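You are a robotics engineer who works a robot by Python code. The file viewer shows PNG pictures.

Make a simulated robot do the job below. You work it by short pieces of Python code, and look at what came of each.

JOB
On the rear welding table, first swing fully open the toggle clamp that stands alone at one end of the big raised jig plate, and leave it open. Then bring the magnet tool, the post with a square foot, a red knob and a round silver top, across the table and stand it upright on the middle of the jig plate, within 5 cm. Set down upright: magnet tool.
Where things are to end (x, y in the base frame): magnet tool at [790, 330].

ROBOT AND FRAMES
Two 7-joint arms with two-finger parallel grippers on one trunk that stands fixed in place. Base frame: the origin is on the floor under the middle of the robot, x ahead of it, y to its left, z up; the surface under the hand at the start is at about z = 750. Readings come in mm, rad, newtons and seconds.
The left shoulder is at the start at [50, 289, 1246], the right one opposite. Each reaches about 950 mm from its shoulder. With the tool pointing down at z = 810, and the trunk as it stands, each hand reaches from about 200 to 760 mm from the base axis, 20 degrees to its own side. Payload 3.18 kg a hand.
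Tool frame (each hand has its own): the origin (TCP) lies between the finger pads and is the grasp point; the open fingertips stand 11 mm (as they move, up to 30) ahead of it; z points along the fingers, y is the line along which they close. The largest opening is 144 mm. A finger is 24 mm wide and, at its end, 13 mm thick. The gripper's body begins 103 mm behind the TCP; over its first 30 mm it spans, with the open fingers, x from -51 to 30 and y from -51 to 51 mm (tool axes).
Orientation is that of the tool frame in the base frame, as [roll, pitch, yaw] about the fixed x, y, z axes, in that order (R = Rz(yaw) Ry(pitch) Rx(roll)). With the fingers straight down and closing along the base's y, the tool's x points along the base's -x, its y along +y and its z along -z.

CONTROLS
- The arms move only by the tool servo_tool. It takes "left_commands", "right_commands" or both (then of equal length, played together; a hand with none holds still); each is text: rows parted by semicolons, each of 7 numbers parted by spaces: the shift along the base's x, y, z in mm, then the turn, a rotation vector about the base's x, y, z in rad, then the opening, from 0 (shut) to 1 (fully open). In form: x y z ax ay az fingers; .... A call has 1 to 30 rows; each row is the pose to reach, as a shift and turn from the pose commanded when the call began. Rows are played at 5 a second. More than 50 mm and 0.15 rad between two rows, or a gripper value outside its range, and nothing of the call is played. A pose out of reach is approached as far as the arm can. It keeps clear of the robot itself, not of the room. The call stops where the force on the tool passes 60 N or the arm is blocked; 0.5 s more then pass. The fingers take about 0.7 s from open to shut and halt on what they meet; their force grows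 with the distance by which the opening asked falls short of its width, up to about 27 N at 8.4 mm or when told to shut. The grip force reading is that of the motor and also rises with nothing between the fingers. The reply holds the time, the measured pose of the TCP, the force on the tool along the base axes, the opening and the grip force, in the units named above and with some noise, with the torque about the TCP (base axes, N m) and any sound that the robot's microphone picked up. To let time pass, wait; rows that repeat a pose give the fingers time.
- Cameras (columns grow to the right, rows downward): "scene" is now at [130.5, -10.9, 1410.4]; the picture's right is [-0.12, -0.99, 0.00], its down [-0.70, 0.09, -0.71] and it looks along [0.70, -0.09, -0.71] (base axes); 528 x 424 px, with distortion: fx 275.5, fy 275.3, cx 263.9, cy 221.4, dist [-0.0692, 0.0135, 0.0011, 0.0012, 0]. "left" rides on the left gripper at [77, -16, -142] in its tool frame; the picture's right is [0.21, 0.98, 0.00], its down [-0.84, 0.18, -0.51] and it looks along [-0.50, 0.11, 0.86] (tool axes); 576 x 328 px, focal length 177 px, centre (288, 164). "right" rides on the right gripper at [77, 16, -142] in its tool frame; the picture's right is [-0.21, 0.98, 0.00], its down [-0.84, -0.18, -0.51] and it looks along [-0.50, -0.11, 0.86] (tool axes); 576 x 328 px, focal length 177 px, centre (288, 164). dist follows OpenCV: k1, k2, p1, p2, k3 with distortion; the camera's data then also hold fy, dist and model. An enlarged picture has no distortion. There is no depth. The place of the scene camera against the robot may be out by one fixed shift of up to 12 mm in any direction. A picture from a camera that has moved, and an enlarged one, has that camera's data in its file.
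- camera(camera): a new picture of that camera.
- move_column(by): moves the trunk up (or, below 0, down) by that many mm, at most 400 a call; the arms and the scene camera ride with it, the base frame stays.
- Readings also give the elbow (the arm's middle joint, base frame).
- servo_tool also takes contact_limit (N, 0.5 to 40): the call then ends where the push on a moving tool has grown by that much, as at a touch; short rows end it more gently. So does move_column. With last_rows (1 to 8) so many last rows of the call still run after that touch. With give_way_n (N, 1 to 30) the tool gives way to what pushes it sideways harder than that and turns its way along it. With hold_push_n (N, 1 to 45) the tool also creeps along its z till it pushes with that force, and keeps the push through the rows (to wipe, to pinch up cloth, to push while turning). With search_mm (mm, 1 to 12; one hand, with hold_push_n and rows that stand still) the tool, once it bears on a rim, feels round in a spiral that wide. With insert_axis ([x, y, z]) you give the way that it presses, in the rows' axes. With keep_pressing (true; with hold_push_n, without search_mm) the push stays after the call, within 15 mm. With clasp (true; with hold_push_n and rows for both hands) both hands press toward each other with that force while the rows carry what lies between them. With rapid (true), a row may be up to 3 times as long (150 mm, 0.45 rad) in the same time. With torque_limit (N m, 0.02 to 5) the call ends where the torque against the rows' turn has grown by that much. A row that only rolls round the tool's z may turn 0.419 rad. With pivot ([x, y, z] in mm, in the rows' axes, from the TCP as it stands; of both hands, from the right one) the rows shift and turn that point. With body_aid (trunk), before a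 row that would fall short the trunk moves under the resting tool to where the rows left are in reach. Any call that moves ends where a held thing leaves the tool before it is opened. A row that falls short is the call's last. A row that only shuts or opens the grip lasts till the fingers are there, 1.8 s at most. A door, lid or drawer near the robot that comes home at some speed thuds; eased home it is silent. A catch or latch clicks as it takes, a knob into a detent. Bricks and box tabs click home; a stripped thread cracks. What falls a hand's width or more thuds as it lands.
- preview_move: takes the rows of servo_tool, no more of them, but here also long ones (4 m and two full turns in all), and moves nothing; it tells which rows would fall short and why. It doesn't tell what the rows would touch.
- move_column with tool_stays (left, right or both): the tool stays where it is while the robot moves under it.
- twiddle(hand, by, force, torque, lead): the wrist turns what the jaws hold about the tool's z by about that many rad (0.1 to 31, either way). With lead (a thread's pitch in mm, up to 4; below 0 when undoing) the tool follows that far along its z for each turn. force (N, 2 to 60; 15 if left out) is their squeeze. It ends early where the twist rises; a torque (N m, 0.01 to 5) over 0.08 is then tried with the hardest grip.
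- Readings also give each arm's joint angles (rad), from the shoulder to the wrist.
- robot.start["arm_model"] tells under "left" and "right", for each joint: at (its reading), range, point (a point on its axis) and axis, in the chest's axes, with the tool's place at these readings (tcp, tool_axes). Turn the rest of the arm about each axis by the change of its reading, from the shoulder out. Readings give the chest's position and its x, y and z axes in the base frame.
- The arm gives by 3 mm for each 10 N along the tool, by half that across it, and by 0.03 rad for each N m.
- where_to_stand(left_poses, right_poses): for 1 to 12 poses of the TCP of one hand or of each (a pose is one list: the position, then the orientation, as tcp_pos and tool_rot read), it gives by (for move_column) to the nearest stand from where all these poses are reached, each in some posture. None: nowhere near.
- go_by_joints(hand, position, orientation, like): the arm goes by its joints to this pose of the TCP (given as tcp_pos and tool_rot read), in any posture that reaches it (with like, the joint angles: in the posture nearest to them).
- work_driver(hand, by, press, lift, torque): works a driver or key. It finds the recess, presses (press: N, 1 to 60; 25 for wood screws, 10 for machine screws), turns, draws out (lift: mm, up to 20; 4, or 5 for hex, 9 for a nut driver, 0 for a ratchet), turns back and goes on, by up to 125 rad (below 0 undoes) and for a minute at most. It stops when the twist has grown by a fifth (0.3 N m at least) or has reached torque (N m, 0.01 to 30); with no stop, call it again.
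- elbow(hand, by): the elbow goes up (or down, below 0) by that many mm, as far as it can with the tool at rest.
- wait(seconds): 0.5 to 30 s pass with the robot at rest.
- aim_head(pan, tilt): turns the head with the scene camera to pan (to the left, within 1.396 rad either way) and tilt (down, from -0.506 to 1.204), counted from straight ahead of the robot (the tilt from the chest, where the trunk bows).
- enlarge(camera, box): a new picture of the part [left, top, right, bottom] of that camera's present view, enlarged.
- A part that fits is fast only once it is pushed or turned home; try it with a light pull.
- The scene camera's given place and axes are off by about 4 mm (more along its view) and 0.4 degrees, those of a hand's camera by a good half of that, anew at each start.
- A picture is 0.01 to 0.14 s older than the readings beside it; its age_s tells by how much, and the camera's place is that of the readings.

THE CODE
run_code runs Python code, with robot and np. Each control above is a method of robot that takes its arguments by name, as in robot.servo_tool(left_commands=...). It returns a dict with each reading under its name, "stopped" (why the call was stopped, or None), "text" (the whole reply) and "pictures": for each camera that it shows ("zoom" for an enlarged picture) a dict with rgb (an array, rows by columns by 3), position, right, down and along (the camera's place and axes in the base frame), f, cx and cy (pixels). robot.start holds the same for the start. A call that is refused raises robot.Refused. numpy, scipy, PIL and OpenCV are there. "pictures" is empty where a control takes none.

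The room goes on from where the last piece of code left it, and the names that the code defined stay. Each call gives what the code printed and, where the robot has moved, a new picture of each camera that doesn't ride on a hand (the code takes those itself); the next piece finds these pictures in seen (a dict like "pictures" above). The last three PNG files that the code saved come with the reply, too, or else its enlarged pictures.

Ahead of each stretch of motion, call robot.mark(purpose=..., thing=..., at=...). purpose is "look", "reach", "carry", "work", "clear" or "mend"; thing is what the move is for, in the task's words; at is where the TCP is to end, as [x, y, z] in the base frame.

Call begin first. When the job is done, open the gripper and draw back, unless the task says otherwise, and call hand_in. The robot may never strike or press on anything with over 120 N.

Request:
begin()

```text
The code runs in /workdir/runs/start0.
clock: 0.0
left_tcp_pos: [418.7, 9.5, 1237.1]
left_tool_rot: [-3.141, 0.001, -3.138]
left_force: [-0.1, -0.4, -0.4]
left_ft_torque: [0.01, -0.01, 0.02]
left_opening: 144.2
left_grasp_force: 0.0
left_joint angles: [2.07, 0.216, -1.47, 1.648, -1.803, 2.138, -2.382]
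left_elbow: [368.1, 335.3, 1421.7]
right_tcp_pos: [522.5, -479.7, 1295.1]
right_tool_rot: [-3.141, 0.001, -3.141]
right_force: [0.1, -0.1, -0.5]
right_ft_torque: [0.02, 0.0, 0.0]
right_opening: 143.6
right_grasp_force: 0.0
right_joint angles: [-0.41, 2.433, 0.468, 1.321, -1.478, 2.037, 2.632]
right_elbow: [190.9, -516.3, 1495.8]
trunk travel left (down, up): [-325.0, 44.0]
chest position: [30.1, -0.6, 1246.5]
chest axes: [[1.0, 0.0004, -0.0014], [-0.0004, 1.0, 0.0], [0.0014, 0.0, 1.0]]
head pan, tilt: [-0.12, 0.785]
at 0 s; pictures: scene
```

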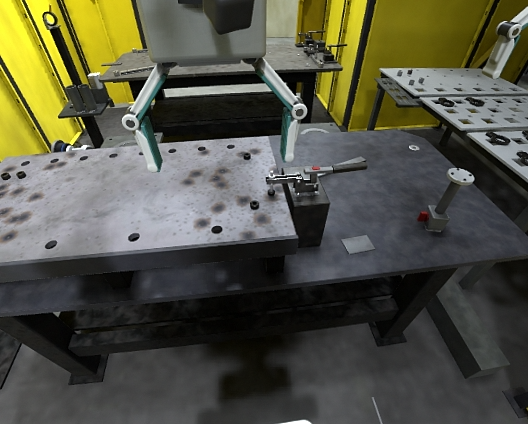

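```python
from PIL import Image
import json
s=robot.start
print({k:v for k,v in s.items() if k not in('pictures',)})
p=s['pictures']['scene']; print({k:v for k,v in p.items() if k!='rgb'})
def sv(p,n,sc=1):
    im=Image.fromarray(p['rgb'])
    if sc!=1: im=im.resize((int(im.width*sc),int(im.height*sc)),Image.LANCZOS)
    im.save(n)
z1=robot.enlarge(camera='scene',box=[250,140,382,246])['pictures']['zoom']; sv(z1,'z1.png',2)
z2=robot.enlarge(camera='scene',box=[390,150,510,246])['pictures']['zoom']; sv(z2,'z2.png',2)
print({k:v for k,v in z1.items() if k!='rgb'},z1['rgb'].shape)
sv(p,'s0.png',2.5)
```

```text
{'stopped': None, 'text': 'clock: 0.0\nleft_tcp_pos: [418.7, 9.5, 1237.1]\nleft_tool_rot: [-3.141, 0.001, -3.138]\nleft_force: [-0.1, -0.4, -0.4]\nleft_ft_torque: [0.01, -0.01, 0.02]\nleft_opening: 144.2\nleft_grasp_force: 0.0\nleft_joint angles: [2.07, 0.216, -1.47, 1.648, -1.803, 2.138, -2.382]\nleft_elbow: [368.1, 335.3, 1421.7]\nright_tcp_pos: [522.5, -479.7, 1295.1]\nright_tool_rot: [-3.141, 0.001, -3.141]\nright_force: [0.1, -0.1, -0.5]\nright_ft_torque: [0.02, 0.0, 0.0]\nright_opening: 143.6\nright_grasp_force: 0.0\nright_joint angles: [-0.41, 2.433, 0.468, 1.321, -1.478, 2.037, 2.632]\nright_elbow: [190.9, -516.3, 1495.8]\ntrunk travel left (down, up): [-325.0, 44.0]\nchest position: [30.1, -0.6, 1246.5]\nchest axes: [[1.0, 0.0004, -0.0014], [-0.0004, 1.0, 0.0], [0.0014, 0.0, 1.0]]\nhead pan, tilt: [-0.12, 0.785]', 'clock': 0.0, 'left_tcp_pos': [418.7, 9.5, 1237.1], 'left_tool_rot': [-3.141, 0.001, -3.138], 'left_force': [-0.1, -0.4, -0.4], 'left_ft_torque': [0.01, -0.01, 0.02], 'left_opening': 144.2, 'left_grasp_force': 0.0, 'left_joint angles': [2.07, 0.216, -1.47, 1.648, -1.803, 2.138, -2.382], 'left_elbow': [368.1, 335.3, 1421.7], 'right_tcp_pos': [522.5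, -479.7, 1295.1], 'right_tool_rot': [-3.141, 0.001, -3.141], 'right_force': [0.1, -0.1, -0.5], 'right_ft_torque': [0.02, 0.0, 0.0], 'right_opening': 143.6, 'right_grasp_force': 0.0, 'right_joint angles': [-0.41, 2.433, 0.468, 1.321, -1.478, 2.037, 2.632], 'right_elbow': [190.9, -516.3, 1495.8], 'trunk travel left (down, up)': [-325.0, 44.0], 'chest position': [30.1, -0.6, 1246.5], 'chest axes': [[1.0, 0.0004, -0.0014], [-0.0004, 1.0, 0.0], [0.0014, 0.0, 1.0]], 'head pan, tilt': [-0.12, 0.785], 'arm_model': {'left': {'at': [2.06944, 0.21625, -1.46974, 1.64689, -1.8031, 2.13838, -2.3822], 'range': [[-1.15192, 2.96706], [-0.40143, 2.56563], [-2.56563, 2.56563], [0.03491, 2.51327], [-2.86234, 2.86234], [-2.86234, 2.86234], [-3.00197, 3.00197]], 'point': [[20.0, 215.6, 0.0], [20.0, 288.6, 0.0], [113.7, 312.0, 51.0], [336.6, 336.2, 176.0], [371.6, 234.7, 207.6], [388.4, 9.6, 242.9], [388.5, 9.5, 187.9]], 'axis': [[0.0, -1.0, 0.0], [-0.4781, 0.0, 0.8783], [-0.8578, -0.2145, -0.467], [0.4947, -0.0985, -0.8635], [-0.0736, 0.9852, -0.1545], [0.5942, 0.6304, 0.4995], [-0.0006, 0.0016, 1.0]], 'slides': [False, False, False, False, False, False, False], 'tcp': [388.6, 9.2, -8.1], 'tool_axes': [[-1.0, -0.0026, -0.0006], [-0.0026, 1.0, -0.0016], [0.0006, -0.0016, -1.0]]}, 'right': {'at': [-0.40945, 2.43316, 0.46722, 1.32104, -1.47812, 2.03628, 2.63213], 'range': [[-1.15192, 2.96706], [-0.40143, 2.56563], [-2.56563, 2.56563], [0.03491, 2.51327], [-2.86234, 2.86234], [-2.86234, 2.86234], [-3.00197, 3.00197]], 'point': [[20.0, -215.7, 0.0], [20.0, -288.6, 0.0], [53.1, -359.7, 76.1], [159.4, -514.7, 250.8], [266.8, -518.7, 282.1], [491.0, -479.8, 302.2], [491.1, -479.7, 247.2]], 'axis': [[0.0, -1.0, 0.0], [-0.9173, 0.0, 0.3982], [0.3024, -0.6506, 0.6966], [-0.1818, 0.678, 0.7122], [0.9814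, 0.1707, 0.0881], [0.423, 0.7561, -0.4994], [0.0017, 0.0001, -1.0]], 'slides': [False, False, False, False, False, False, False], 'tcp': [491.5, -479.7, 51.2], 'tool_axes': [[-1.0, -0.0002, -0.0017], [-0.0002, 1.0, 0.0001], [0.0017, 0.0001, -1.0]]}}}
{'position': array([ 130.5,  -10.9, 1410.4]), 'right': array([-0.1202, -0.9928,  0.    ]), 'down': array([-0.702 ,  0.085 , -0.7071]), 'along': array([ 0.702 , -0.085 , -0.7071]), 'f': 275.5, 'cx': 263.9, 'cy': 221.4, 'fy': 275.3, 'dist': array([-0.0692,  0.0135,  0.0011,  0.0012,  0.    ]), 'model': 'radial', 'age_s': 0.044}
{'position': array([ 130.5,  -10.9, 1410.4]), 'right': array([-0.1202, -0.9928,  0.    ]), 'down': array([-0.702 ,  0.085 , -0.7071]), 'along': array([ 0.702 , -0.085 , -0.7071]), 'f': 1084.3, 'cx': 55.0, 'cy': 326.9, 'age_s': 0.044} (425, 528, 3)
at 0 s; pictures: z1.png, z2.png, s0.png
```

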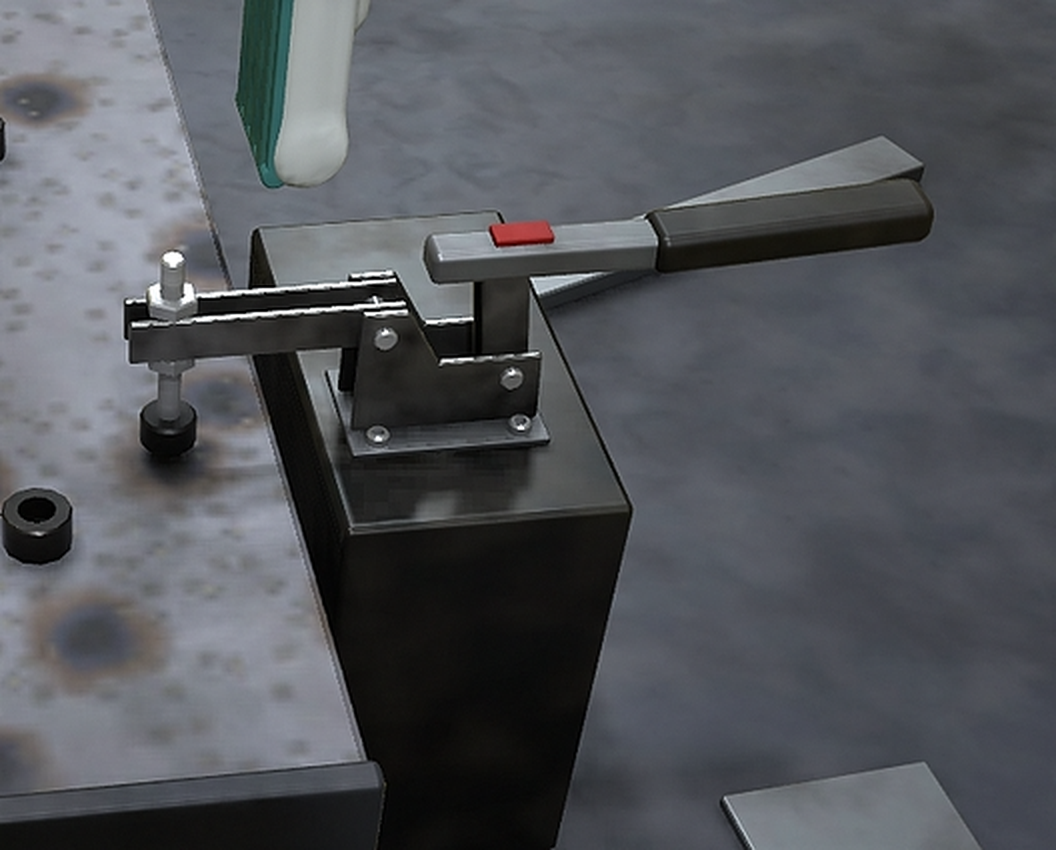

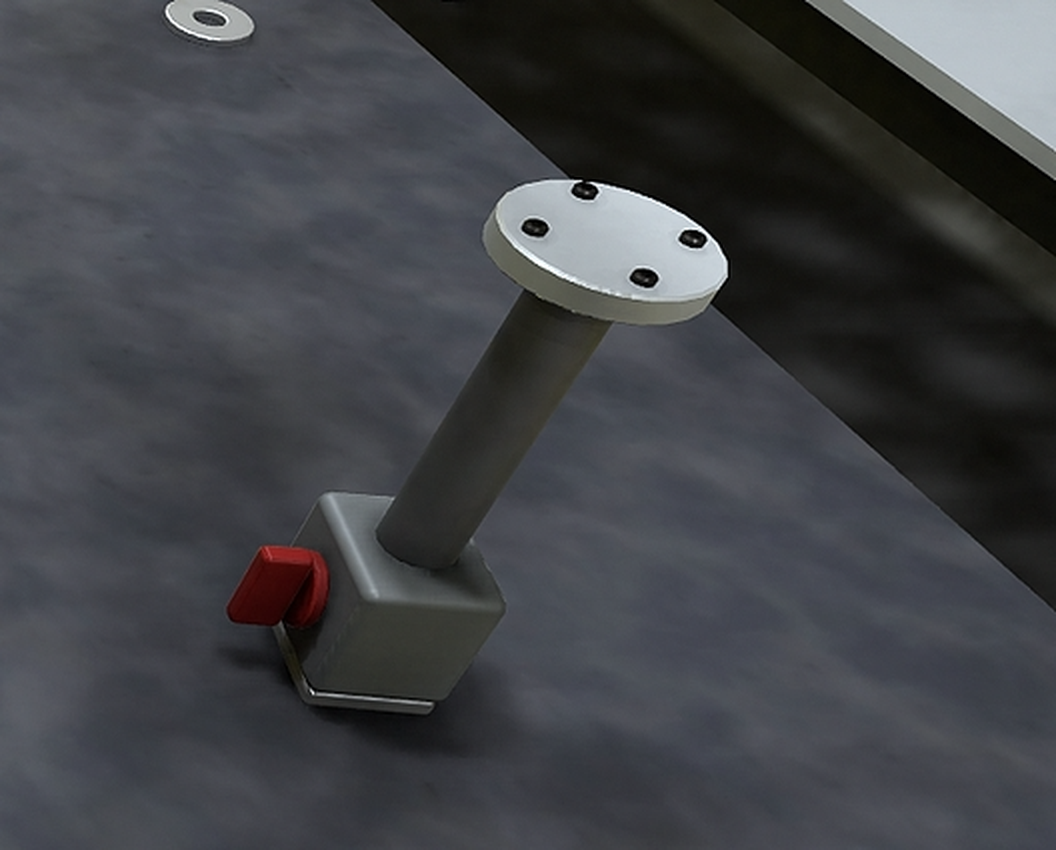

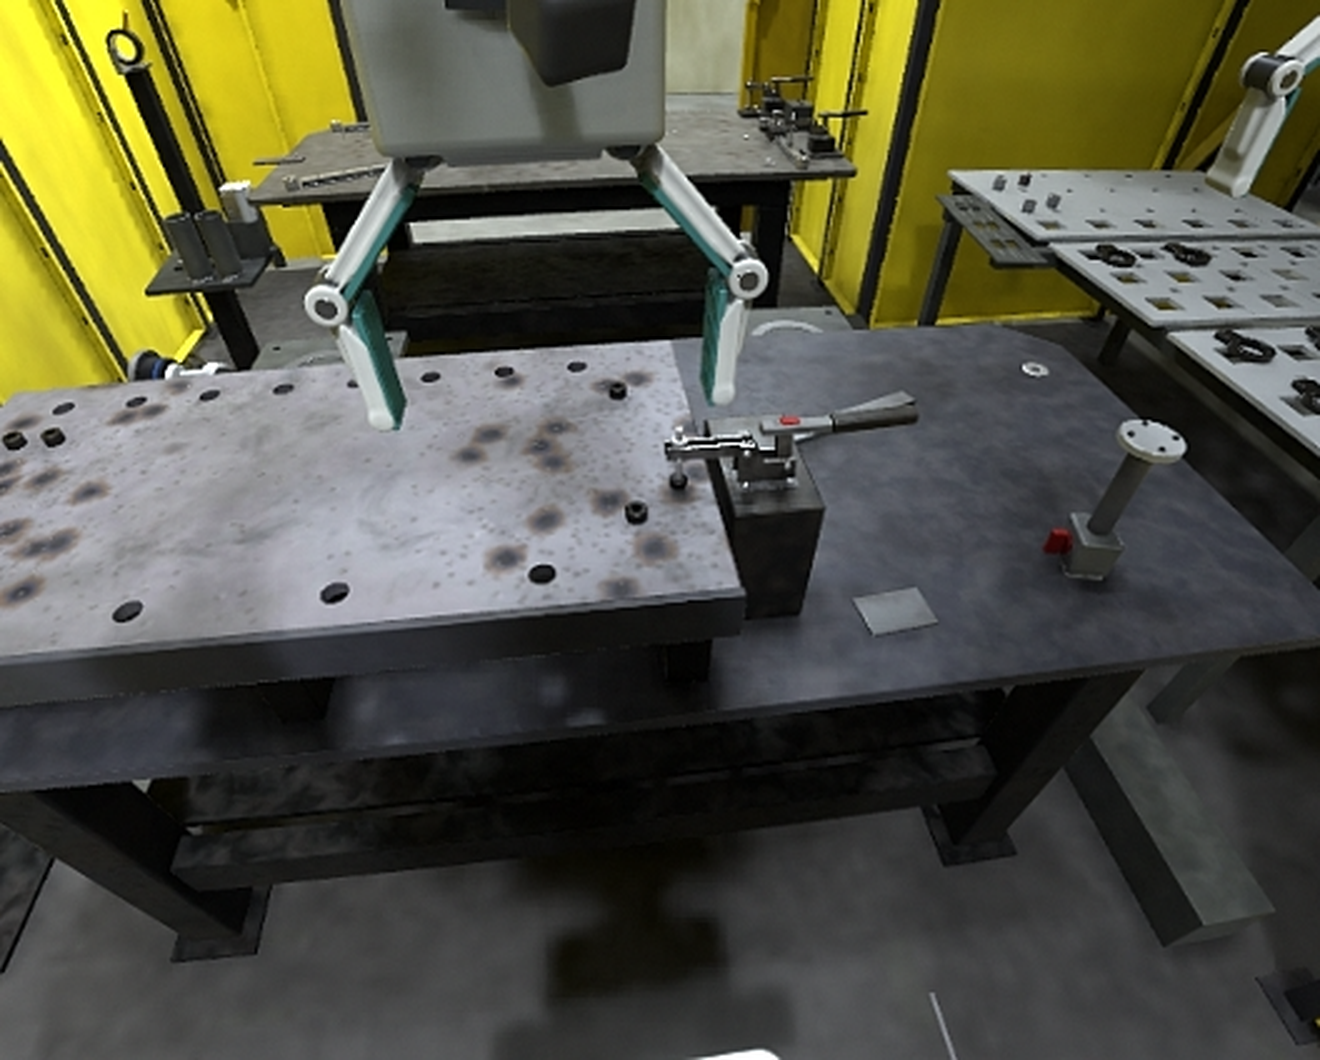

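```python
L0=robot.camera(camera='left')['pictures']['left']; sv(L0,'l0.png',2)
R0=robot.camera(camera='right')['pictures']['right']; sv(R0,'r0.png',2)
for q in (L0,R0): print({k:v for k,v in q.items() if k!='rgb'})
S0=p
```

```text
{'position': array([ 343.4,   -9. , 1380.6]), 'right': array([-2.126e-01,  9.771e-01, -7.000e-04]), 'down': array([0.8424, 0.1837, 0.5065]), 'along': array([ 0.495 ,  0.1072, -0.8622]), 'f': 176.6, 'cx': 288.0, 'cy': 164.0, 'age_s': 0.036}
{'position': array([ 445.4, -462.6, 1439.3]), 'right': array([0.2075, 0.9782, 0.0015]), 'down': array([ 0.8422, -0.1794,  0.5084]), 'along': array([ 0.4976, -0.1042, -0.8611]), 'f': 176.6, 'cx': 288.0, 'cy': 164.0, 'age_s': 0.048}
at 0 s; pictures: l0.png, r0.png
```

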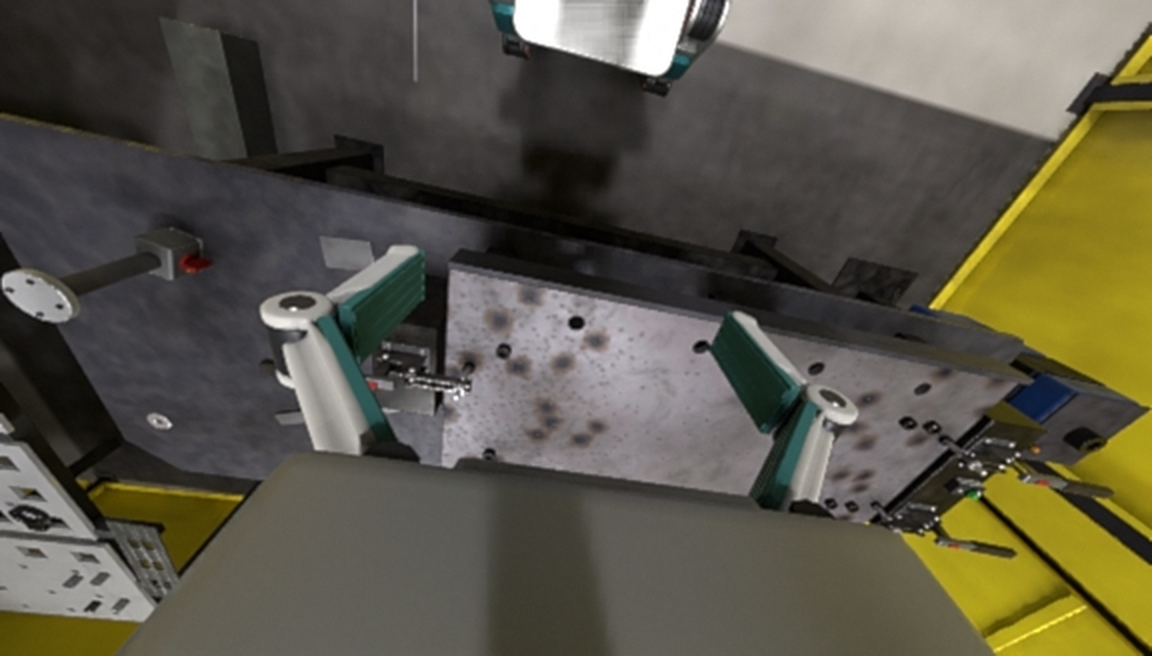

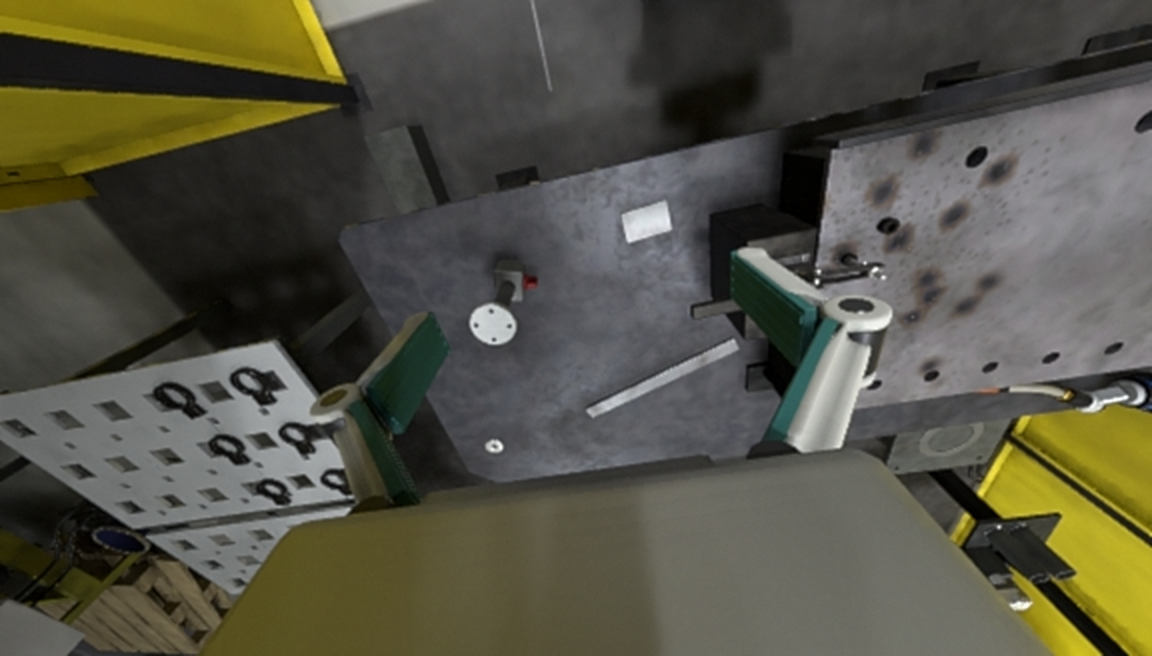

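```python
def zoom(cam,box,n,sc=2):
    z=robot.enlarge(camera=cam,box=box)['pictures']['zoom']; sv(z,n,sc); print(n,z['rgb'].shape,z['f'],z['cx'],z['cy']); return z
zl1=zoom('left',[160,150,260,220],'zl1.png')
zr1=zoom('right',[335,95,455,175],'zr1.png')
zr2=zoom('right',[210,120,300,180],'zr2.png')
```

```text
zl1.png (328, 576, 3) 827.7 653.5 65.6
zr1.png (328, 576, 3) 724.2 -150.7 282.9
zr2.png (328, 576, 3) 965.6 468.4 240.5
at 0 s; pictures: zl1.png, zr1.png, zr2.png
```

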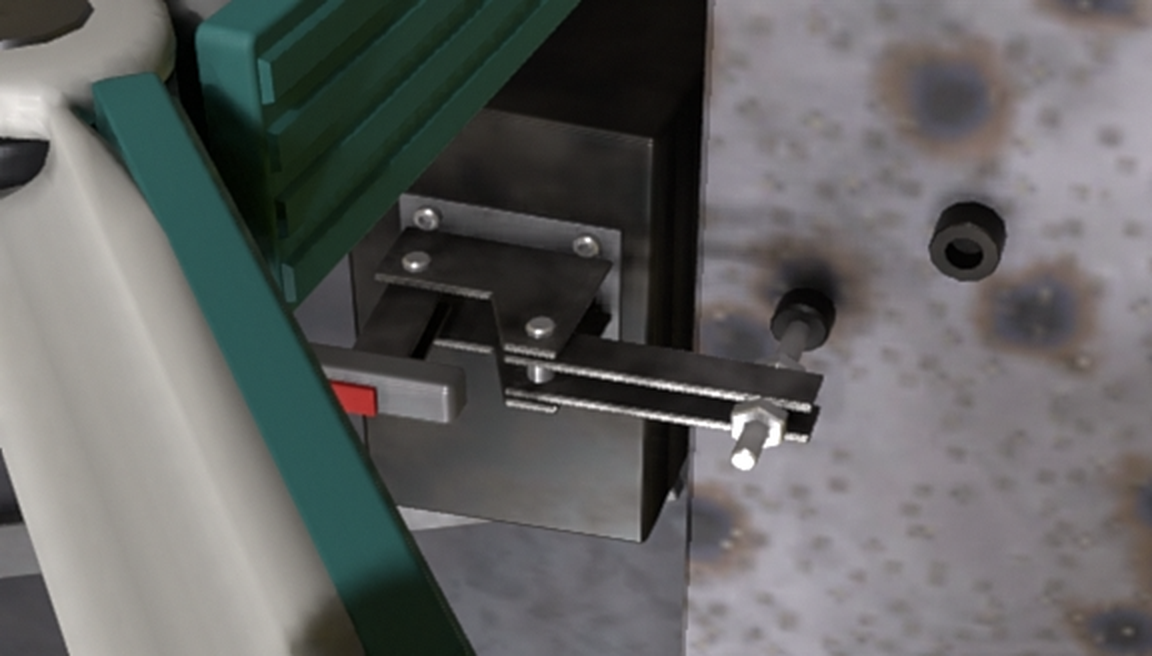

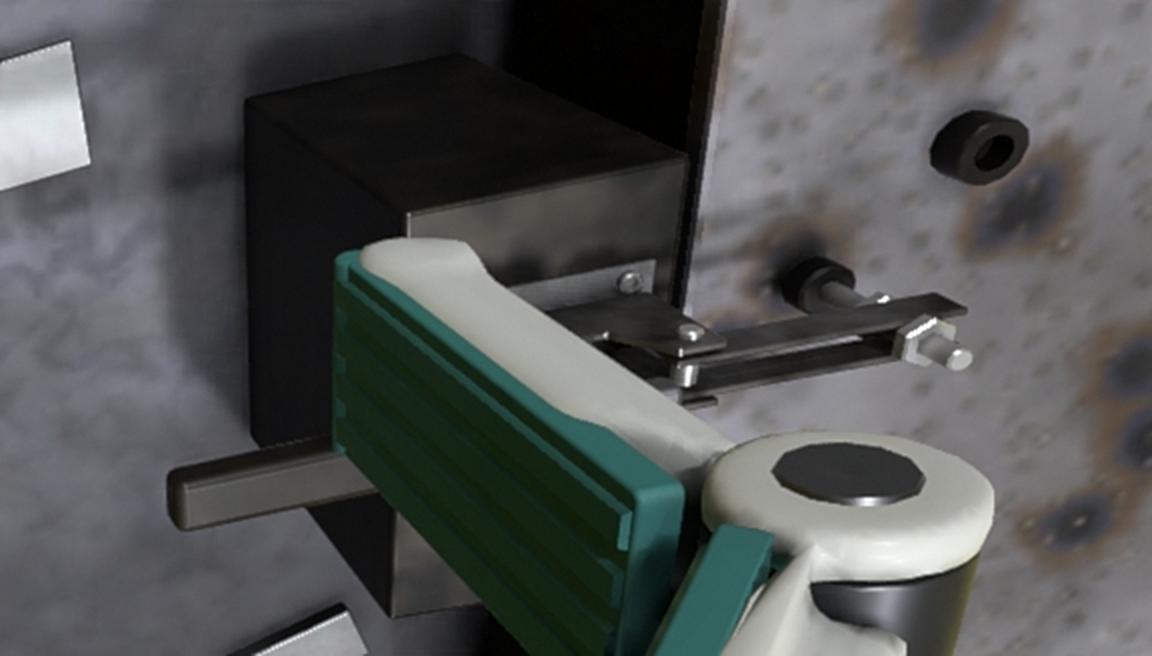

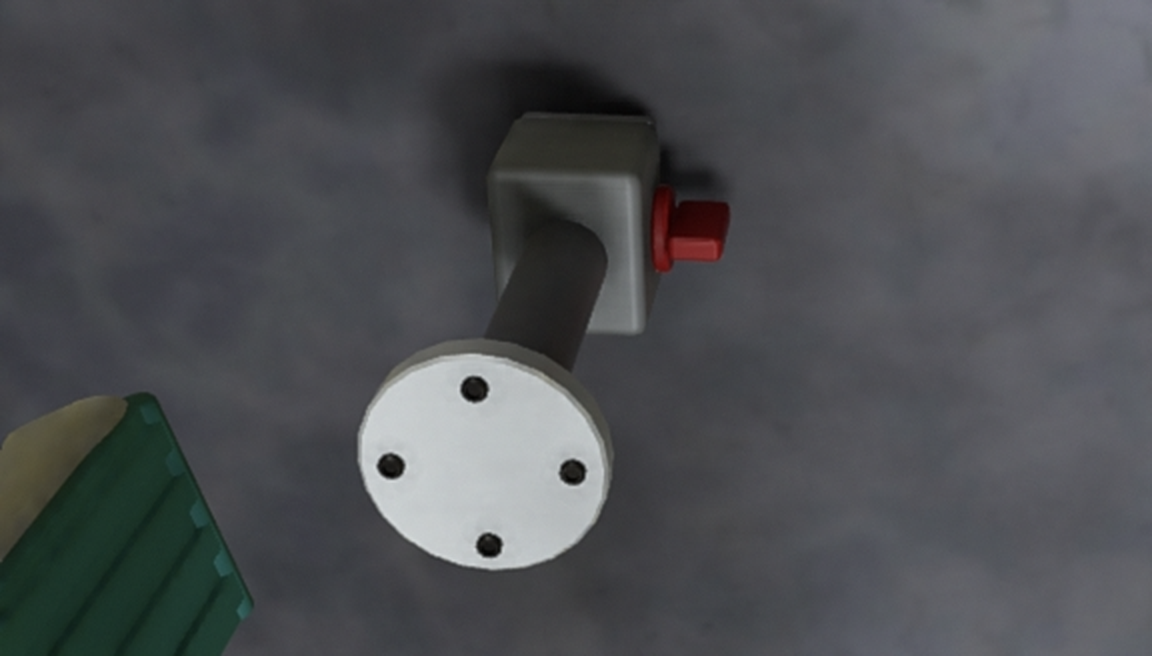

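```python
import cv2
def ray(p,u,v,sc=2):
    u=(u+0.5)/sc-0.5; v=(v+0.5)/sc-0.5
    if 'dist' in p:
        K=np.array([[p['f'],0,p['cx']],[0,p.get('fy',p['f']),p['cy']],[0,0,1]])
        x,y=cv2.undistortPoints(np.array([[[u,v]]],float),K,np.array(p['dist']))[0,0]
    else:
        x=(u-p['cx'])/p['f']; y=(v-p['cy'])/p['f']
    d=p['along']+x*p['right']+y*p['down']
    return np.array(p['position'],float),d/np.linalg.norm(d)
def tri(*rs):
    A=np.zeros((3,3));b=np.zeros(3)
    for o,d in rs:
        M=np.eye(3)-np.outer(d,d);A+=M;b+=M@o
    x=np.linalg.solve(A,b)
    return x.round(1),[round(float(np.linalg.norm(np.cross(x-o,d))),1) for o,d in rs]
def onz(r,z):
    o,d=r; return (o+d*(z-o[2])/d[2]).round(1)
def onx(r,x):
    o,d=r; return (o+d*(x-o[0])/d[0]).round(1)
def proj(p,X,sc=2):
    d=np.array(X)-p['position']; z=d@p['along']
    return ((p['f']*(d@p['right'])/z+p['cx']+.5)*sc-.5,(p['f']*(d@p['down'])/z+p['cy']+.5)*sc-.5)
print('spindle top',tri(ray(z1,173,258),ray(zl1,743,460),ray(zr1,959,358)))
print('arm pin',tri(ray(z1,386,339),ray(zl1,540,326),ray(zr1,691,332)))
print('bolt1',tri(ray(z1,378,434),ray(zl1,586,245),ray(zr1,630,281)))
print('bush',tri(ray(z1,37,508),ray(zl1,965,252),ray(zr1,994,150)))
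print('handle pin',tri(ray(z1,512,378),ray(zl1,416,261)))
print('bolt2',tri(ray(z1,521,423),ray(zl1,427,217)))
print('block corner near left',tri(ray(z1,352,533),ray(zl1,652,139),ray(zr1,686,156)))
print('block corner near right',tri(ray(z1,631,511),ray(zr1,409,213)))
print('block corner far left',tri(ray(z1,256,230),ray(zl1,642,541)))
print('block corner far right',tri(ray(z1,499,211),ray(zr1,393,616)))
print('red corner near left',tri(ray(z1,497,241),ray(zl1,376,388)))
print('handle end',tri(ray(z1,925,196),ray(zr1,184,505)))
print('mag screws')
for a,b in [((644,277),(474,389)),((535,228),(572,472)),((585,190),(489,545)),((692,238),(391,465))]:
    print(tri(ray(z2,*a),ray(zr2,*b)))
print('foot top near-left',tri(ray(z2,373,600),ray(zr2,636,178)))
print('foot top near-right',tri(ray(z2,503,607),ray(zr2,491,176)))
print('foot top far-left',tri(ray(z2,328,495),ray(zr2,640,331)))
print('foot bottom near-right',tri(ray(z2,432,712),ray(zr2,524,113)))
print('foot bottom near-left',tri(ray(z2,308,703),ray(zr2,652,117)))
```

```text
spindle top (array([ 705.5, -102. , 1006.1]), [2.3, 0.7, 1.6])
arm pin (array([ 691.7, -171.2,  978.7]), [1.7, 1.3, 0.6])
bolt1 (array([ 687.3, -171.2,  941.6]), [2.3, 1.2, 1.2])
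bush (array([665.6, -52.5, 939.4]), [2.3, 1.0, 1.4])
handle pin (array([ 681.9, -211.6,  968.2]), [0.3, 0.3])
bolt2 (array([ 676.9, -215.3,  952.7]), [0.1, 0.1])
block corner near left (array([ 646.9, -153.8,  934.9]), [1.5, 1.0, 0.7])
block corner near right (array([ 647.5, -247.7,  935.3]), [0.5, 0.5])
block corner far left (array([ 803.4, -148.1,  950.5]), [1.1, 1.1])
block corner far right (array([ 821.1, -247.3,  936.6]), [2.2, 2.2])
red corner near left (array([ 688.4, -201.1, 1018. ]), [0.4, 0.4])
handle end (array([ 703.4, -350.3, 1012.7]), [1.0, 1.0])
mag screws
(array([ 661.7, -636.4,  971.5]), [1.2, 1.2])
(array([ 692.8, -618.3,  971. ]), [1.3, 1.3])
(array([ 710.7, -648.4,  971.9]), [1.5, 1.5])
(array([ 679.7, -666.6,  971.9]), [1.5, 1.5])
foot top near-left (array([ 664.2, -612.2,  822.1]), [0.6, 0.6])
foot top near-right (array([ 654. , -659.7,  822. ]), [1.5, 1.5])
foot top far-left (array([ 719.7, -626.2,  824.3]), [1.4, 1.4])
foot bottom near-right (array([ 652.4, -658.2,  765.2]), [1.5, 1.5])
foot bottom near-left (array([ 664.1, -613.4,  763.6]), [1.6, 1.6])
at 0 s; pictures: none, as the robot has not moved
```

```python
from scipy.spatial.transform import Rotation as Rot
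def Rh(yaw,tilt=0,roll=0):
    # fingers point along yaw, tilted down by tilt (deg); roll 0: camera up
    y,t=np.radians([yaw,tilt])
    z=np.array([np.cos(y)*np.cos(t),np.sin(y)*np.cos(t),-np.sin(t)])
    x=np.array([np.cos(y)*np.sin(t),np.sin(y)*np.sin(t),np.cos(t)])
    R=np.column_stack([x,np.cross(z,x),z])
    return R@Rot.from_rotvec([0,0,np.radians(roll)]).as_matrix()
def rpy(R): return [float(a) for a in Rot.from_matrix(R).as_euler('xyz')]
def pose(p,R): return [float(a) for a in p]+rpy(R)
for P,yaw,t in [((790,330,1080),40,0),((790,330,1080),40,10),((790,330,1110),40,0),((780,320,1080),40,0),((770,310,1080),40,0),((790,330,1080),40,25),((790,330,1080),25,0),((686,-642,915),-29,0),((686,-642,915),-29,10)]:
    try: print(P,yaw,t,robot.where_to_stand(right_poses=[pose(P,Rh(yaw,t))])['text'])
    except robot.Refused as e: print('ref',e)
# plate
print('plate near right top',tri(ray(z1,378,763),ray(R0,834,149),ray(L0,452,263)))
for zz in (925,930):
    print(zz,[onz(ray(L0,*a),zz) for a in [(452,263),(1030,380),(442,466)]],[onz(ray(S0,*a,2.5),zz) for a in [(742,588),(670,341),(0,655),(20,393)]])
```

```text
code5:13: UserWarning: Gimbal lock detected. Setting third angle to zero since it is not possible to uniquely determine all angles.
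  try: print(P,yaw,t,robot.where_to_stand(right_poses=[pose(P,Rh(yaw,t))])['text'])
(790, 330, 1080) 40 0 by: None
(790, 330, 1080) 40 10 by: None
(790, 330, 1110) 40 0 by: None
(780, 320, 1080) 40 0 by: None
(770, 310, 1080) 40 0 by: None
(790, 330, 1080) 40 25 by: None
(790, 330, 1080) 25 0 by: None
(686, -642, 915) -29 0 by: -100.0
(686, -642, 915) -29 10 by: 0.0
plate near right top (array([ 545.4, -140.7,  929. ]), [5.9, 2.3, 6.6])
925 [array([ 540.6, -138.3,  925. ]), array([542.5, 792.6, 925. ]), array([ 962.9, -141.5,  925. ])] [array([ 558. , -140.7,  925. ]), array([1048.3, -135.9,  925. ]), array([556.4, 549.8, 925. ]), array([1043.8,  793.1,  925. ])]
930 [array([ 538.4, -136.9,  930. ]), array([540.3, 783.8, 930. ]), array([ 956.1, -140.1,  930. ])] [array([ 553.6, -139.4,  930. ]), array([1038.8, -134.6,  930. ]), array([552., 544., 930.]), array([1034.4,  784.8,  930. ])]
at 0 s; pictures: scene
```

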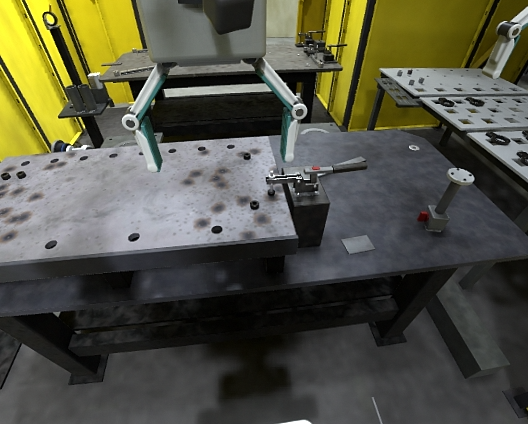

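```python
z3=zoom('scene',[288,150,376,220],'z3.png')
zl2=zoom('left',[430,195,570,290],'zl2.png')
zl3=zoom('left',[0,105,115,175],'zl3.png')
```

```text
z3.png (425, 528, 3) 1621.9 -141.9 430.3
zl2.png (328, 576, 3) 609.9 -418.4 -107.0
zl3.png (328, 576, 3) 827.7 1349.5 276.5
at 0 s; pictures: z3.png, zl2.png, zl3.png
```

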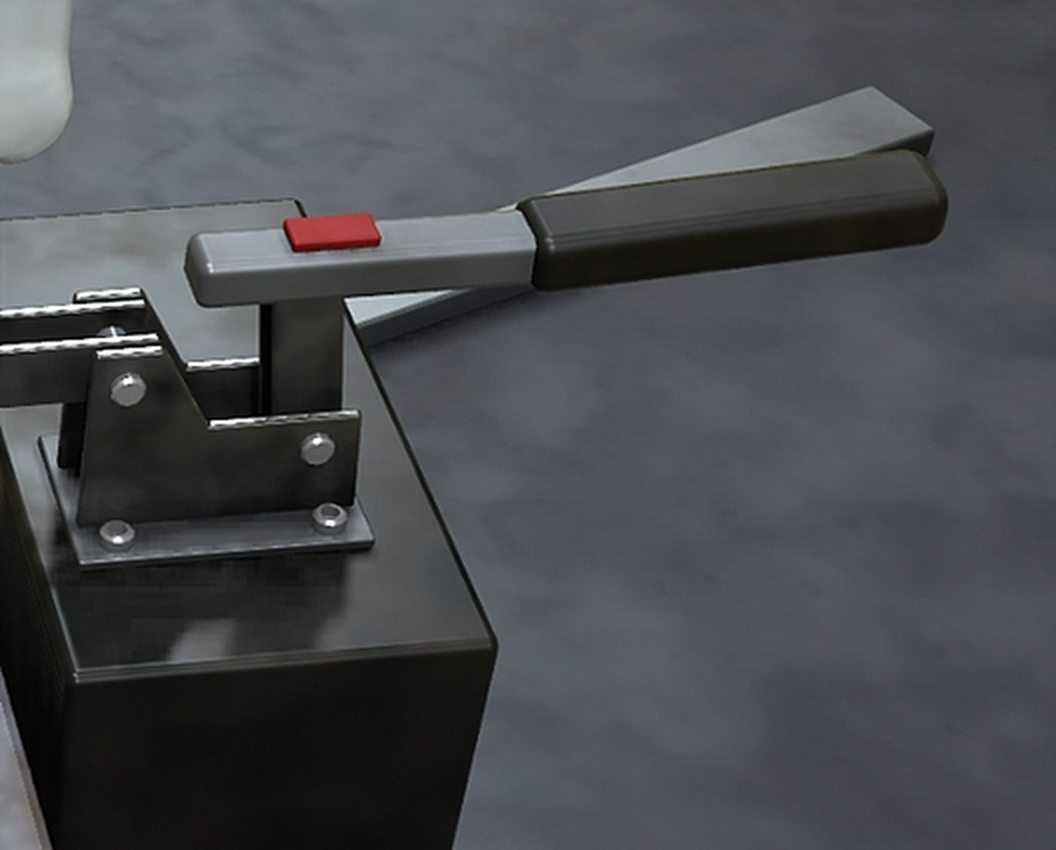

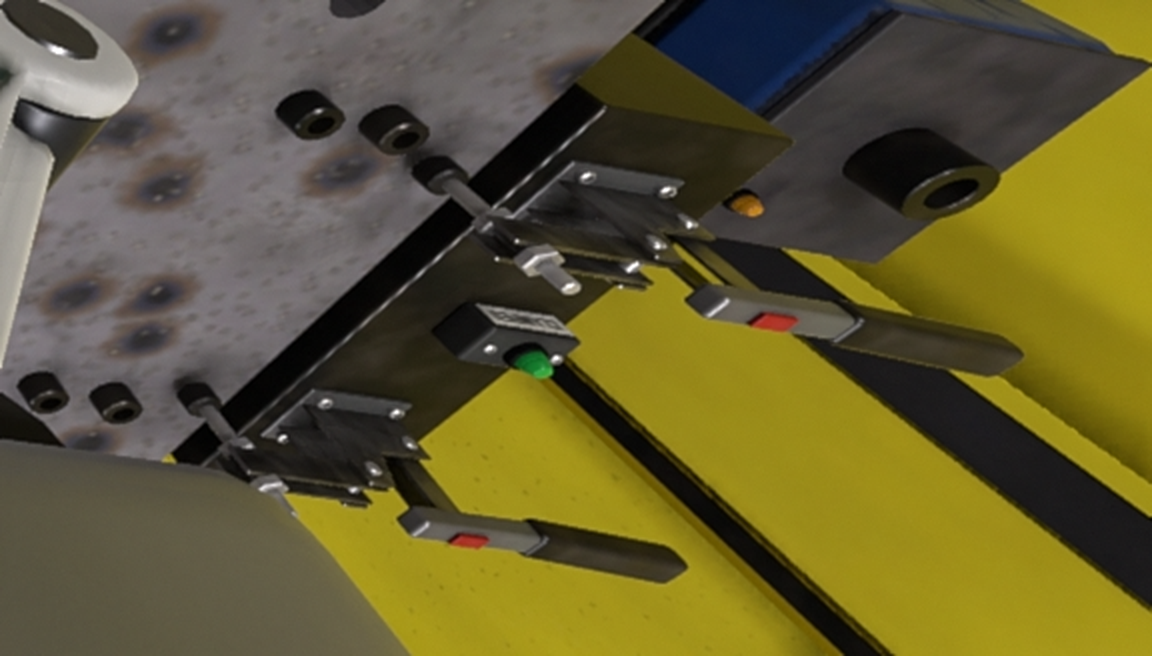

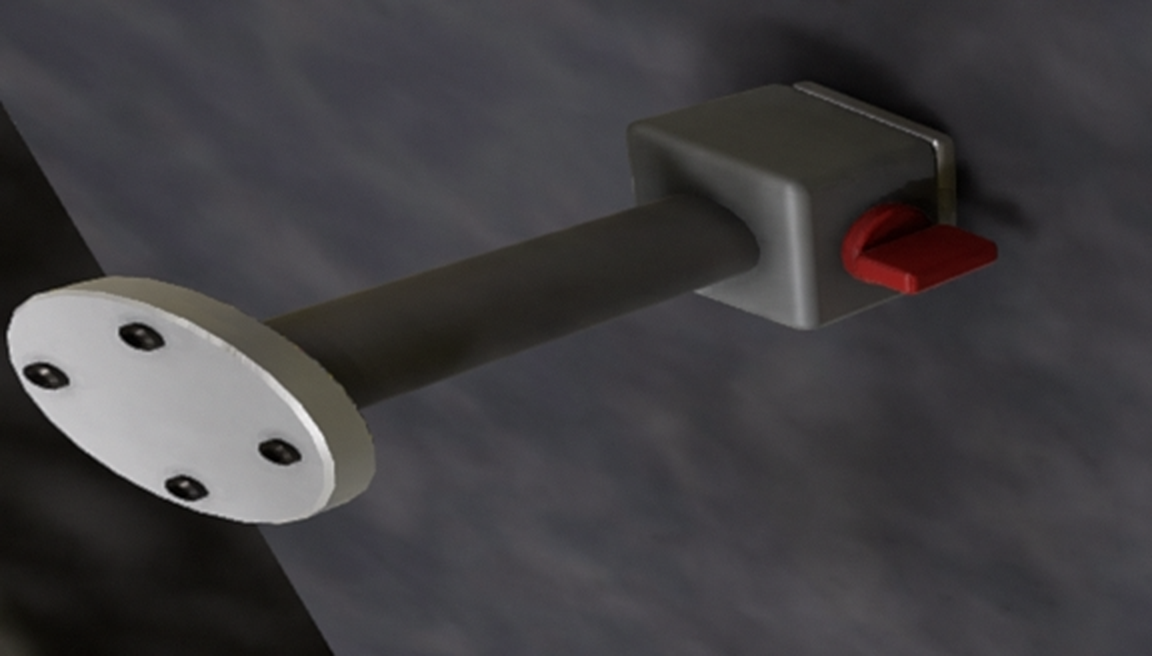

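```python
import warnings; warnings.filterwarnings('ignore')
from scipy.spatial.transform import Slerp
from scipy.optimize import least_squares
AM=s['arm_model']; last=dict(s)
def chest(r=None):
    r=r or last
    return np.array(r['chest position']),np.array(r['chest axes']).T
def fk(h,q,r=None):
    m=AM[h]; R=np.eye(3); t=np.zeros(3); pts=[]
    for i in range(7):
        a=np.array(m['axis'][i]); a=a/np.linalg.norm(a); p0=np.array(m['point'][i])
        pts.append(R@p0+t)
        Ri=Rot.from_rotvec(a*(q[i]-m['at'][i])).as_matrix()
        t=t+R@(p0-Ri@p0); R=R@Ri
    c,C=chest(r)
    return C@(R@np.array(m['tcp'])+t)+c, C@R@np.array(m['tool_axes']).T, [C@x+c for x in pts]
def cur(h,r=None):
    r=r or last
    return np.array(r[h+'_tcp_pos']),Rot.from_euler('xyz',r[h+'_tool_rot']).as_matrix()
def ikstep(h,q,P,R,it=30):
    q=np.array(q,float); rg=np.array(AM[h]['range'])
    for _ in range(it):
        p,Rq,_p=fk(h,q); e=np.r_[(P-p)/300,Rot.from_matrix(R@Rq.T).as_rotvec()]
        if np.linalg.norm(e)<1e-4: break
        J=np.zeros((6,7))
        for i in range(7):
            d=q.copy(); d[i]+=1e-4; p2,R2,_p=fk(h,d)
            J[:,i]=np.r_[(p2-p)/300,Rot.from_matrix(R2@Rq.T).as_rotvec()]/1e-4
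        q=np.clip(q+J.T@np.linalg.solve(J@J.T+1e-4*np.eye(6),e),rg[:,0],rg[:,1])
    return q,np.linalg.norm(e)
def ease(n):
    u=np.arange(1,n+1)/n; return u-0.6*np.sin(2*np.pi*u)/(2*np.pi)
def bez(ps,u):
    ps=[np.array(a,float) for a in ps]
    while len(ps)>1: ps=[a*(1-u)+b*u for a,b in zip(ps[:-1],ps[1:])]
    return ps[0]
def slerp(Ra,Rb,u): return Rot.from_rotvec(Rot.from_matrix(Rb@Ra.T).as_rotvec()*np.clip(u,0,1)).as_matrix()@Ra
def rows(P0,R0,path):
    out=[]
    for P,R,g in path:
        out.append(' '.join('%.2f'%a for a in (np.array(P)-P0))+' '+' '.join('%.4f'%a for a in Rot.from_matrix(R@R0.T).as_rotvec())+' %.3f'%g)
    return '; '.join(out)
def steps(P0,R0,path):
    a=[(P0,R0,0)]+list(path)
    return max(np.linalg.norm(np.array(x[0])-y[0]) for x,y in zip(a[:-1],a[1:])),max(Rot.from_matrix(x[1]@y[1].T).magnitude() for x,y in zip(a[:-1],a[1:]))
def simu(h,q,path,every=3):
    for i,(P,R,g) in enumerate(path):
        q,e=ikstep(h,q,np.array(P),R)
        if i%every==0 or i==len(path)-1: print(i,np.round(P),q.round(2),'elb',fk(h,q)[2][3].round(),'e%.3f'%e)
    return q
print(fk('right',s['right_joint angles'])[0],fk('left',s['left_joint angles'])[0])
P0,Rr0=cur('right')
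for roll in (90,-90): print(roll,Rh(0,0,roll).round(2)[:,0])
Rc=Rh(0,0,90)
n=20
pathA=[(bez([P0,[560,-400,1130],[570,-315,1012],[610,-315,1012]],u),slerp(Rr0,Rc,u),1-0.5*u) for u in ease(n)]
print(steps(P0,Rr0,pathA))
qA=simu('right',s['right_joint angles'],pathA)
print(robot.preview_move(right_commands=rows(P0,Rr0,pathA))['text'])
```

```text
[ 521.8216973  -479.79913496 1296.92790746] [ 418.40362577    8.71485891 1237.7725969 ]
90 [ 0. -1.  0.]
-90 [0. 1. 0.]
(np.float64(32.30449420319044), 0.16642285895815695)
0 [ 525. -475. 1285.] [-0.41  2.41  0.49  1.39 -1.49  1.97  2.69] elb [ 187. -520. 1494.] e0.000
3 [ 534. -454. 1243.] [-0.4   2.36  0.53  1.63 -1.57  1.74  2.9 ] elb [ 180. -535. 1483.] e0.000
6 [ 548. -415. 1172.] [-0.86  2.11  1.12  1.98 -2.26  1.9   3.  ] elb [ 218. -588. 1373.] e0.061
9 [ 565. -367. 1092.] [-1.15  2.11  1.24  2.29 -2.86  1.9   3.  ] elb [ 249. -586. 1323.] e0.194
12 [ 583. -332. 1037.] [-1.15  2.18  0.81  2.48 -2.86  1.77  3.  ] elb [ 268. -574. 1319.] e0.835
15 [ 598. -318. 1016.] [-1.02  2.32  0.49  2.51 -2.86  1.76  3.  ] elb [ 286. -545. 1357.] e1.264
18 [ 608. -315. 1012.] [-0.94  2.44  0.33  2.51 -2.86  1.78  3.  ] elb [ 298. -516. 1390.] e1.455
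19 [ 610. -315. 1012.] [-0.92  2.47  0.29  2.51 -2.86  1.78  3.  ] elb [ 301. -507. 1398.] e1.497
right hand would fall short: row 9, 10, 11, 12, 13, 14, 15, 16, 17, 18, 19, 20 (row 9: joint 1, 7 at its end (1 is at the shoulder); short by 32.0 mm and 0.157 rad; another posture of the arm reaches the last pose; with body_aid the robot looks for a place from which the rows are in reach)
at 0 s; pictures: scene
```

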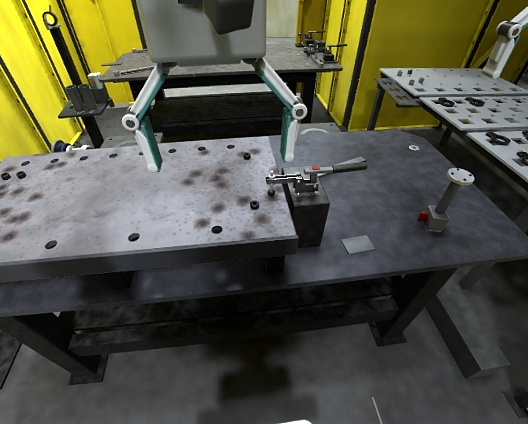

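```python
rng=np.random.default_rng(0)
def sols(h,P,R,n=40):
    rg=np.array(AM[h]['range']); out=[]
    for k in range(n):
        q,e=ikstep(h,rng.uniform(rg[:,0],rg[:,1])*0.8,np.array(P,float),R,40)
        if e<1e-3 and np.all(q>rg[:,0]+.1) and np.all(q<rg[:,1]-.1): out.append(q)
    return out
q0=np.array(s['right_joint angles'])
for name,P,R in [('A+90',(705,-315,1012),Rh(0,0,90)),('A-90',(705,-315,1012),Rh(0,0,-90)),('mag up',(686,-642,915),Rh(-29,15,0)),('mag dn',(686,-642,915),Rh(-29,15,180))]:
    S=sorted(sols('right',P,R),key=lambda q:np.linalg.norm(q-q0))
    print(name,len(S))
    for q in S[:8]: print('  ',q.round(2),fk('right',q)[2][3].round(),round(np.linalg.norm(q-q0),2))
```

```text
A+90 10
   [ 0.25  0.52 -0.4   1.87 -0.33 -0.67 -0.37] [ 158. -460.  942.] 4.77
   [ 0.23  0.49 -0.36  1.87 -0.31 -0.65 -0.44] [ 154. -450.  935.] 4.82
   [ 0.23  0.47 -0.34  1.87 -0.3  -0.64 -0.48] [ 153. -445.  933.] 4.84
   [ 0.21  0.42 -0.29  1.87 -0.25 -0.61 -0.6 ] [ 149. -428.  923.] 4.92
   [ 0.19  0.37 -0.24  1.87  2.64  0.58  2.14] [ 146. -413.  916.] 4.97
   [ 0.18  0.32 -0.2   1.87  2.7   0.57  2.05] [ 143. -399.  911.] 5.05
   [ 0.18  0.32 -0.2   1.87  2.7   0.57  2.05] [ 143. -399.  911.] 5.05
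   [ 0.18  0.32 -0.2   1.87  2.7   0.57  2.05] [ 143. -399.  911.] 5.05
A-90 5
   [ 0.21  0.42 -0.29  1.87 -0.25 -0.61  2.55] [ 149. -428.  923.] 3.72
   [ 0.17 -0.04  0.1   1.87  0.35 -0.54  1.46] [ 141. -278.  893.] 4.27
   [ 0.22 -0.3   0.33  1.87  0.67 -0.66  0.95] [ 157. -192.  911.] 4.78
   [ 0.98  0.94 -1.49  1.87  2.19  1.17  0.  ] [ 251. -564. 1115.] 5.42
   [ 0.89  0.93 -1.37  1.87 -0.34 -1.13 -2.57] [ 242. -563. 1099.] 6.78
mag up 12
   [ 0.44 -0.02  0.73  1.51  0.32 -0.66  2.86] [ 225. -304.  926.] 4.17
   [ 0.65 -0.19  1.07  1.51  0.47 -0.74  2.35] [ 282. -247.  967.] 4.47
   [ 0.8  -0.25  1.28  1.51  0.53 -0.79  2.11] [ 314. -228. 1001.] 4.65
   [ 1.54 -0.06  2.34  1.51  0.54 -1.11  1.1 ] [ 414. -289. 1214.] 5.47
   [ 0.75  1.14 -1.21  1.51 -0.06 -0.98 -0.99] [ 180. -608. 1124.] 5.48
   [ 0.82  1.15 -1.3   1.51 -0.06 -0.99 -0.94] [ 185. -609. 1132.] 5.51
   [ 0.82  1.15 -1.31  1.51 -0.06 -0.99 -0.94] [ 185. -609. 1132.] 5.51
   [ 0.96  1.16 -1.5   1.51 -0.04 -1.01 -0.86] [ 194. -610. 1148.] 5.57
mag dn 11
   [ 0.28  0.9  -0.41  1.51 -0.12 -0.83  1.61] [ 142. -566. 1027.] 3.84
   [ 0.22  0.79 -0.23  1.51 -0.12 -0.79  1.41] [ 137. -542.  997.] 3.87
   [ 0.19  0.6  -0.    1.51 -0.08 -0.72  1.08] [ 139. -495.  958.] 3.99
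   [ 0.39  0.04  0.65  1.51  0.27 -0.65 -0.15] [ 212. -321.  920.] 4.95
   [ 0.41  0.02  0.67  1.51  0.29 -0.65 -0.2 ] [ 216. -315.  922.] 4.99
   [ 1.53  1.07 -2.32  1.51  0.06 -1.11  2.66] [ 245. -597. 1217.] 5.07
   [ 0.45 -0.03  0.75  1.51  0.33 -0.66 -0.33] [ 229. -299.  928.] 5.12
   [ 0.83 -0.26  1.33  1.51  0.54 -0.81 -1.08] [ 321. -225. 1010.] 5.96
at 0 s; pictures: none, as the robot has not moved
```

```python
print('wall foot',[onz(ray(R0,*a),0) for a in [(345,75),(350,95),(300,0),(60,175),(95,190)]])
def ikn(h,P,R,like):
    q,e=ikstep(h,like,np.array(P,float),R,60)
    rg=np.array(AM[h]['range'])
    def f(q):
        p,Rq,_=fk(h,q); return np.r_[(P-p)/3,100*Rot.from_matrix(R@Rq.T).as_rotvec(),0.3*(q-like)]
    return least_squares(f,np.clip(q,rg[:,0]+1e-3,rg[:,1]-1e-3),bounds=(rg[:,0],rg[:,1])).x
for like in ([0.89,0.93,-1.37,1.87,-0.34,-1.13,0.57],[0.2,0.9,-0.6,2.1,-0.5,-1.1,0.5],[0.0,0.6,-0.4,2.1,-0.4,-0.6,0.]):
  for P in [(590,-315,1012)]:
    q1=ikn('right',np.array(P,float),Rc,np.array(like)); print(P,q1.round(2),fk('right',q1)[2][3].round())
    for u in np.linspace(0,1,9):
        p_,R_,pts=fk('right',q0*(1-u)+q1*u); print('   ',p_.round(),R_[:,2].round(2),pts[3].round(),pts[5].round())
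```

```text
wall foot [array([  160.5, -1185.9,     0. ]), array([  214.5, -1198.8,     0. ]), array([  -37.7, -1220.6,     0. ]), array([  217.3, -2396.3,     0. ]), array([  288.9, -2314.9,     0. ])]
(590, -315, 1012) [ 0.73  1.1  -1.38  2.2  -0.36 -1.37  0.64] [ 183. -599. 1106.]
    [ 522. -480. 1297.] [-0.  0. -1.] [ 190. -515. 1497.] [ 522. -480. 1548.]
    [ 535. -562. 1244.] [ 0.22  0.05 -0.97] [ 143. -564. 1469.] [ 480. -574. 1489.]
    [ 551. -605. 1182.] [ 0.44  0.13 -0.89] [ 105. -603. 1425.] [ 440. -638. 1404.]
    [ 571. -610. 1121.] [ 0.65  0.21 -0.73] [  79. -632. 1369.] [ 409. -662. 1305.]
    [ 594. -582. 1071.] [ 0.81  0.25 -0.53] [  69. -649. 1307.] [ 391. -645. 1204.]
    [ 613. -532. 1037.] [ 0.92  0.23 -0.32] [  76. -654. 1244.] [ 382. -589. 1117.]
    [ 621. -466. 1016.] [ 0.98  0.16 -0.16] [ 100. -646. 1187.] [ 377. -506. 1055.]
    [ 615. -391. 1008.] [ 1.    0.07 -0.05] [ 137. -628. 1139.] [ 365. -409. 1021.]
    [ 590. -315. 1012.] [1. 0. 0.] [ 183. -599. 1106.] [ 339. -315. 1012.]
(590, -315, 1012) [ 0.21  0.95 -0.76  2.2  -0.45 -1.09  0.27] [ 121. -572. 1026.]
    [ 522. -480. 1297.] [-0.  0. -1.] [ 190. -515. 1497.] [ 522. -480. 1548.]
    [ 539. -541. 1232.] [ 0.19  0.09 -0.98] [ 156. -567. 1459.] [ 492. -564. 1478.]
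    [ 559. -566. 1165.] [ 0.39  0.21 -0.9 ] [ 125. -608. 1409.] [ 462. -618. 1390.]
    [ 579. -559. 1105.] [ 0.58  0.32 -0.75] [ 101. -636. 1349.] [ 433. -639. 1293.]
    [ 598. -528. 1061.] [ 0.75  0.38 -0.54] [  85. -651. 1282.] [ 410. -624. 1197.]
    [ 613. -484. 1033.] [ 0.88  0.36 -0.32] [  80. -652. 1212.] [ 393. -575. 1114.]
    [ 617. -433. 1018.] [ 0.95  0.27 -0.13] [  84. -638. 1144.] [ 378. -501. 1052.]
    [ 610. -376. 1011.] [ 0.99  0.13 -0.02] [  99. -611. 1081.] [ 362. -410. 1017.]
    [ 590. -315. 1012.] [1. 0. 0.] [ 121. -572. 1026.] [ 339. -315. 1012.]
(590, -315, 1012) [-0.03  0.68 -0.39  2.2  -0.44 -0.83 -0.16] [  69. -510.  956.]
    [ 522. -480. 1297.] [-0.  0. -1.] [ 190. -515. 1497.] [ 522. -480. 1548.]
    [ 537. -529. 1224.] [ 0.16  0.15 -0.98] [ 159. -574. 1448.] [ 495. -566. 1469.]
    [ 553. -543. 1152.] [ 0.35  0.31 -0.88] [ 128. -618. 1386.] [ 465. -620. 1374.]
    [ 571. -526. 1093.] [ 0.54  0.45 -0.72] [ 101. -645. 1314.] [ 436. -638. 1272.]
    [ 588. -492. 1053.] [ 0.71  0.51 -0.49] [  80. -653. 1236.] [ 410. -620. 1175.]
    [ 602. -451. 1031.] [ 0.85  0.47 -0.25] [  66. -643. 1157.] [ 389. -570. 1094.]
    [ 608. -409. 1020.] [ 0.94  0.34 -0.07] [  60. -614. 1080.] [ 372. -495. 1036.]
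    [ 604. -365. 1014.] [0.99 0.16 0.02] [  61. -569. 1012.] [ 357. -406. 1008.]
    [ 590. -315. 1012.] [1. 0. 0.] [  69. -510.  956.] [ 339. -315. 1012.]
at 0 s; pictures: none, as the robot has not moved
```

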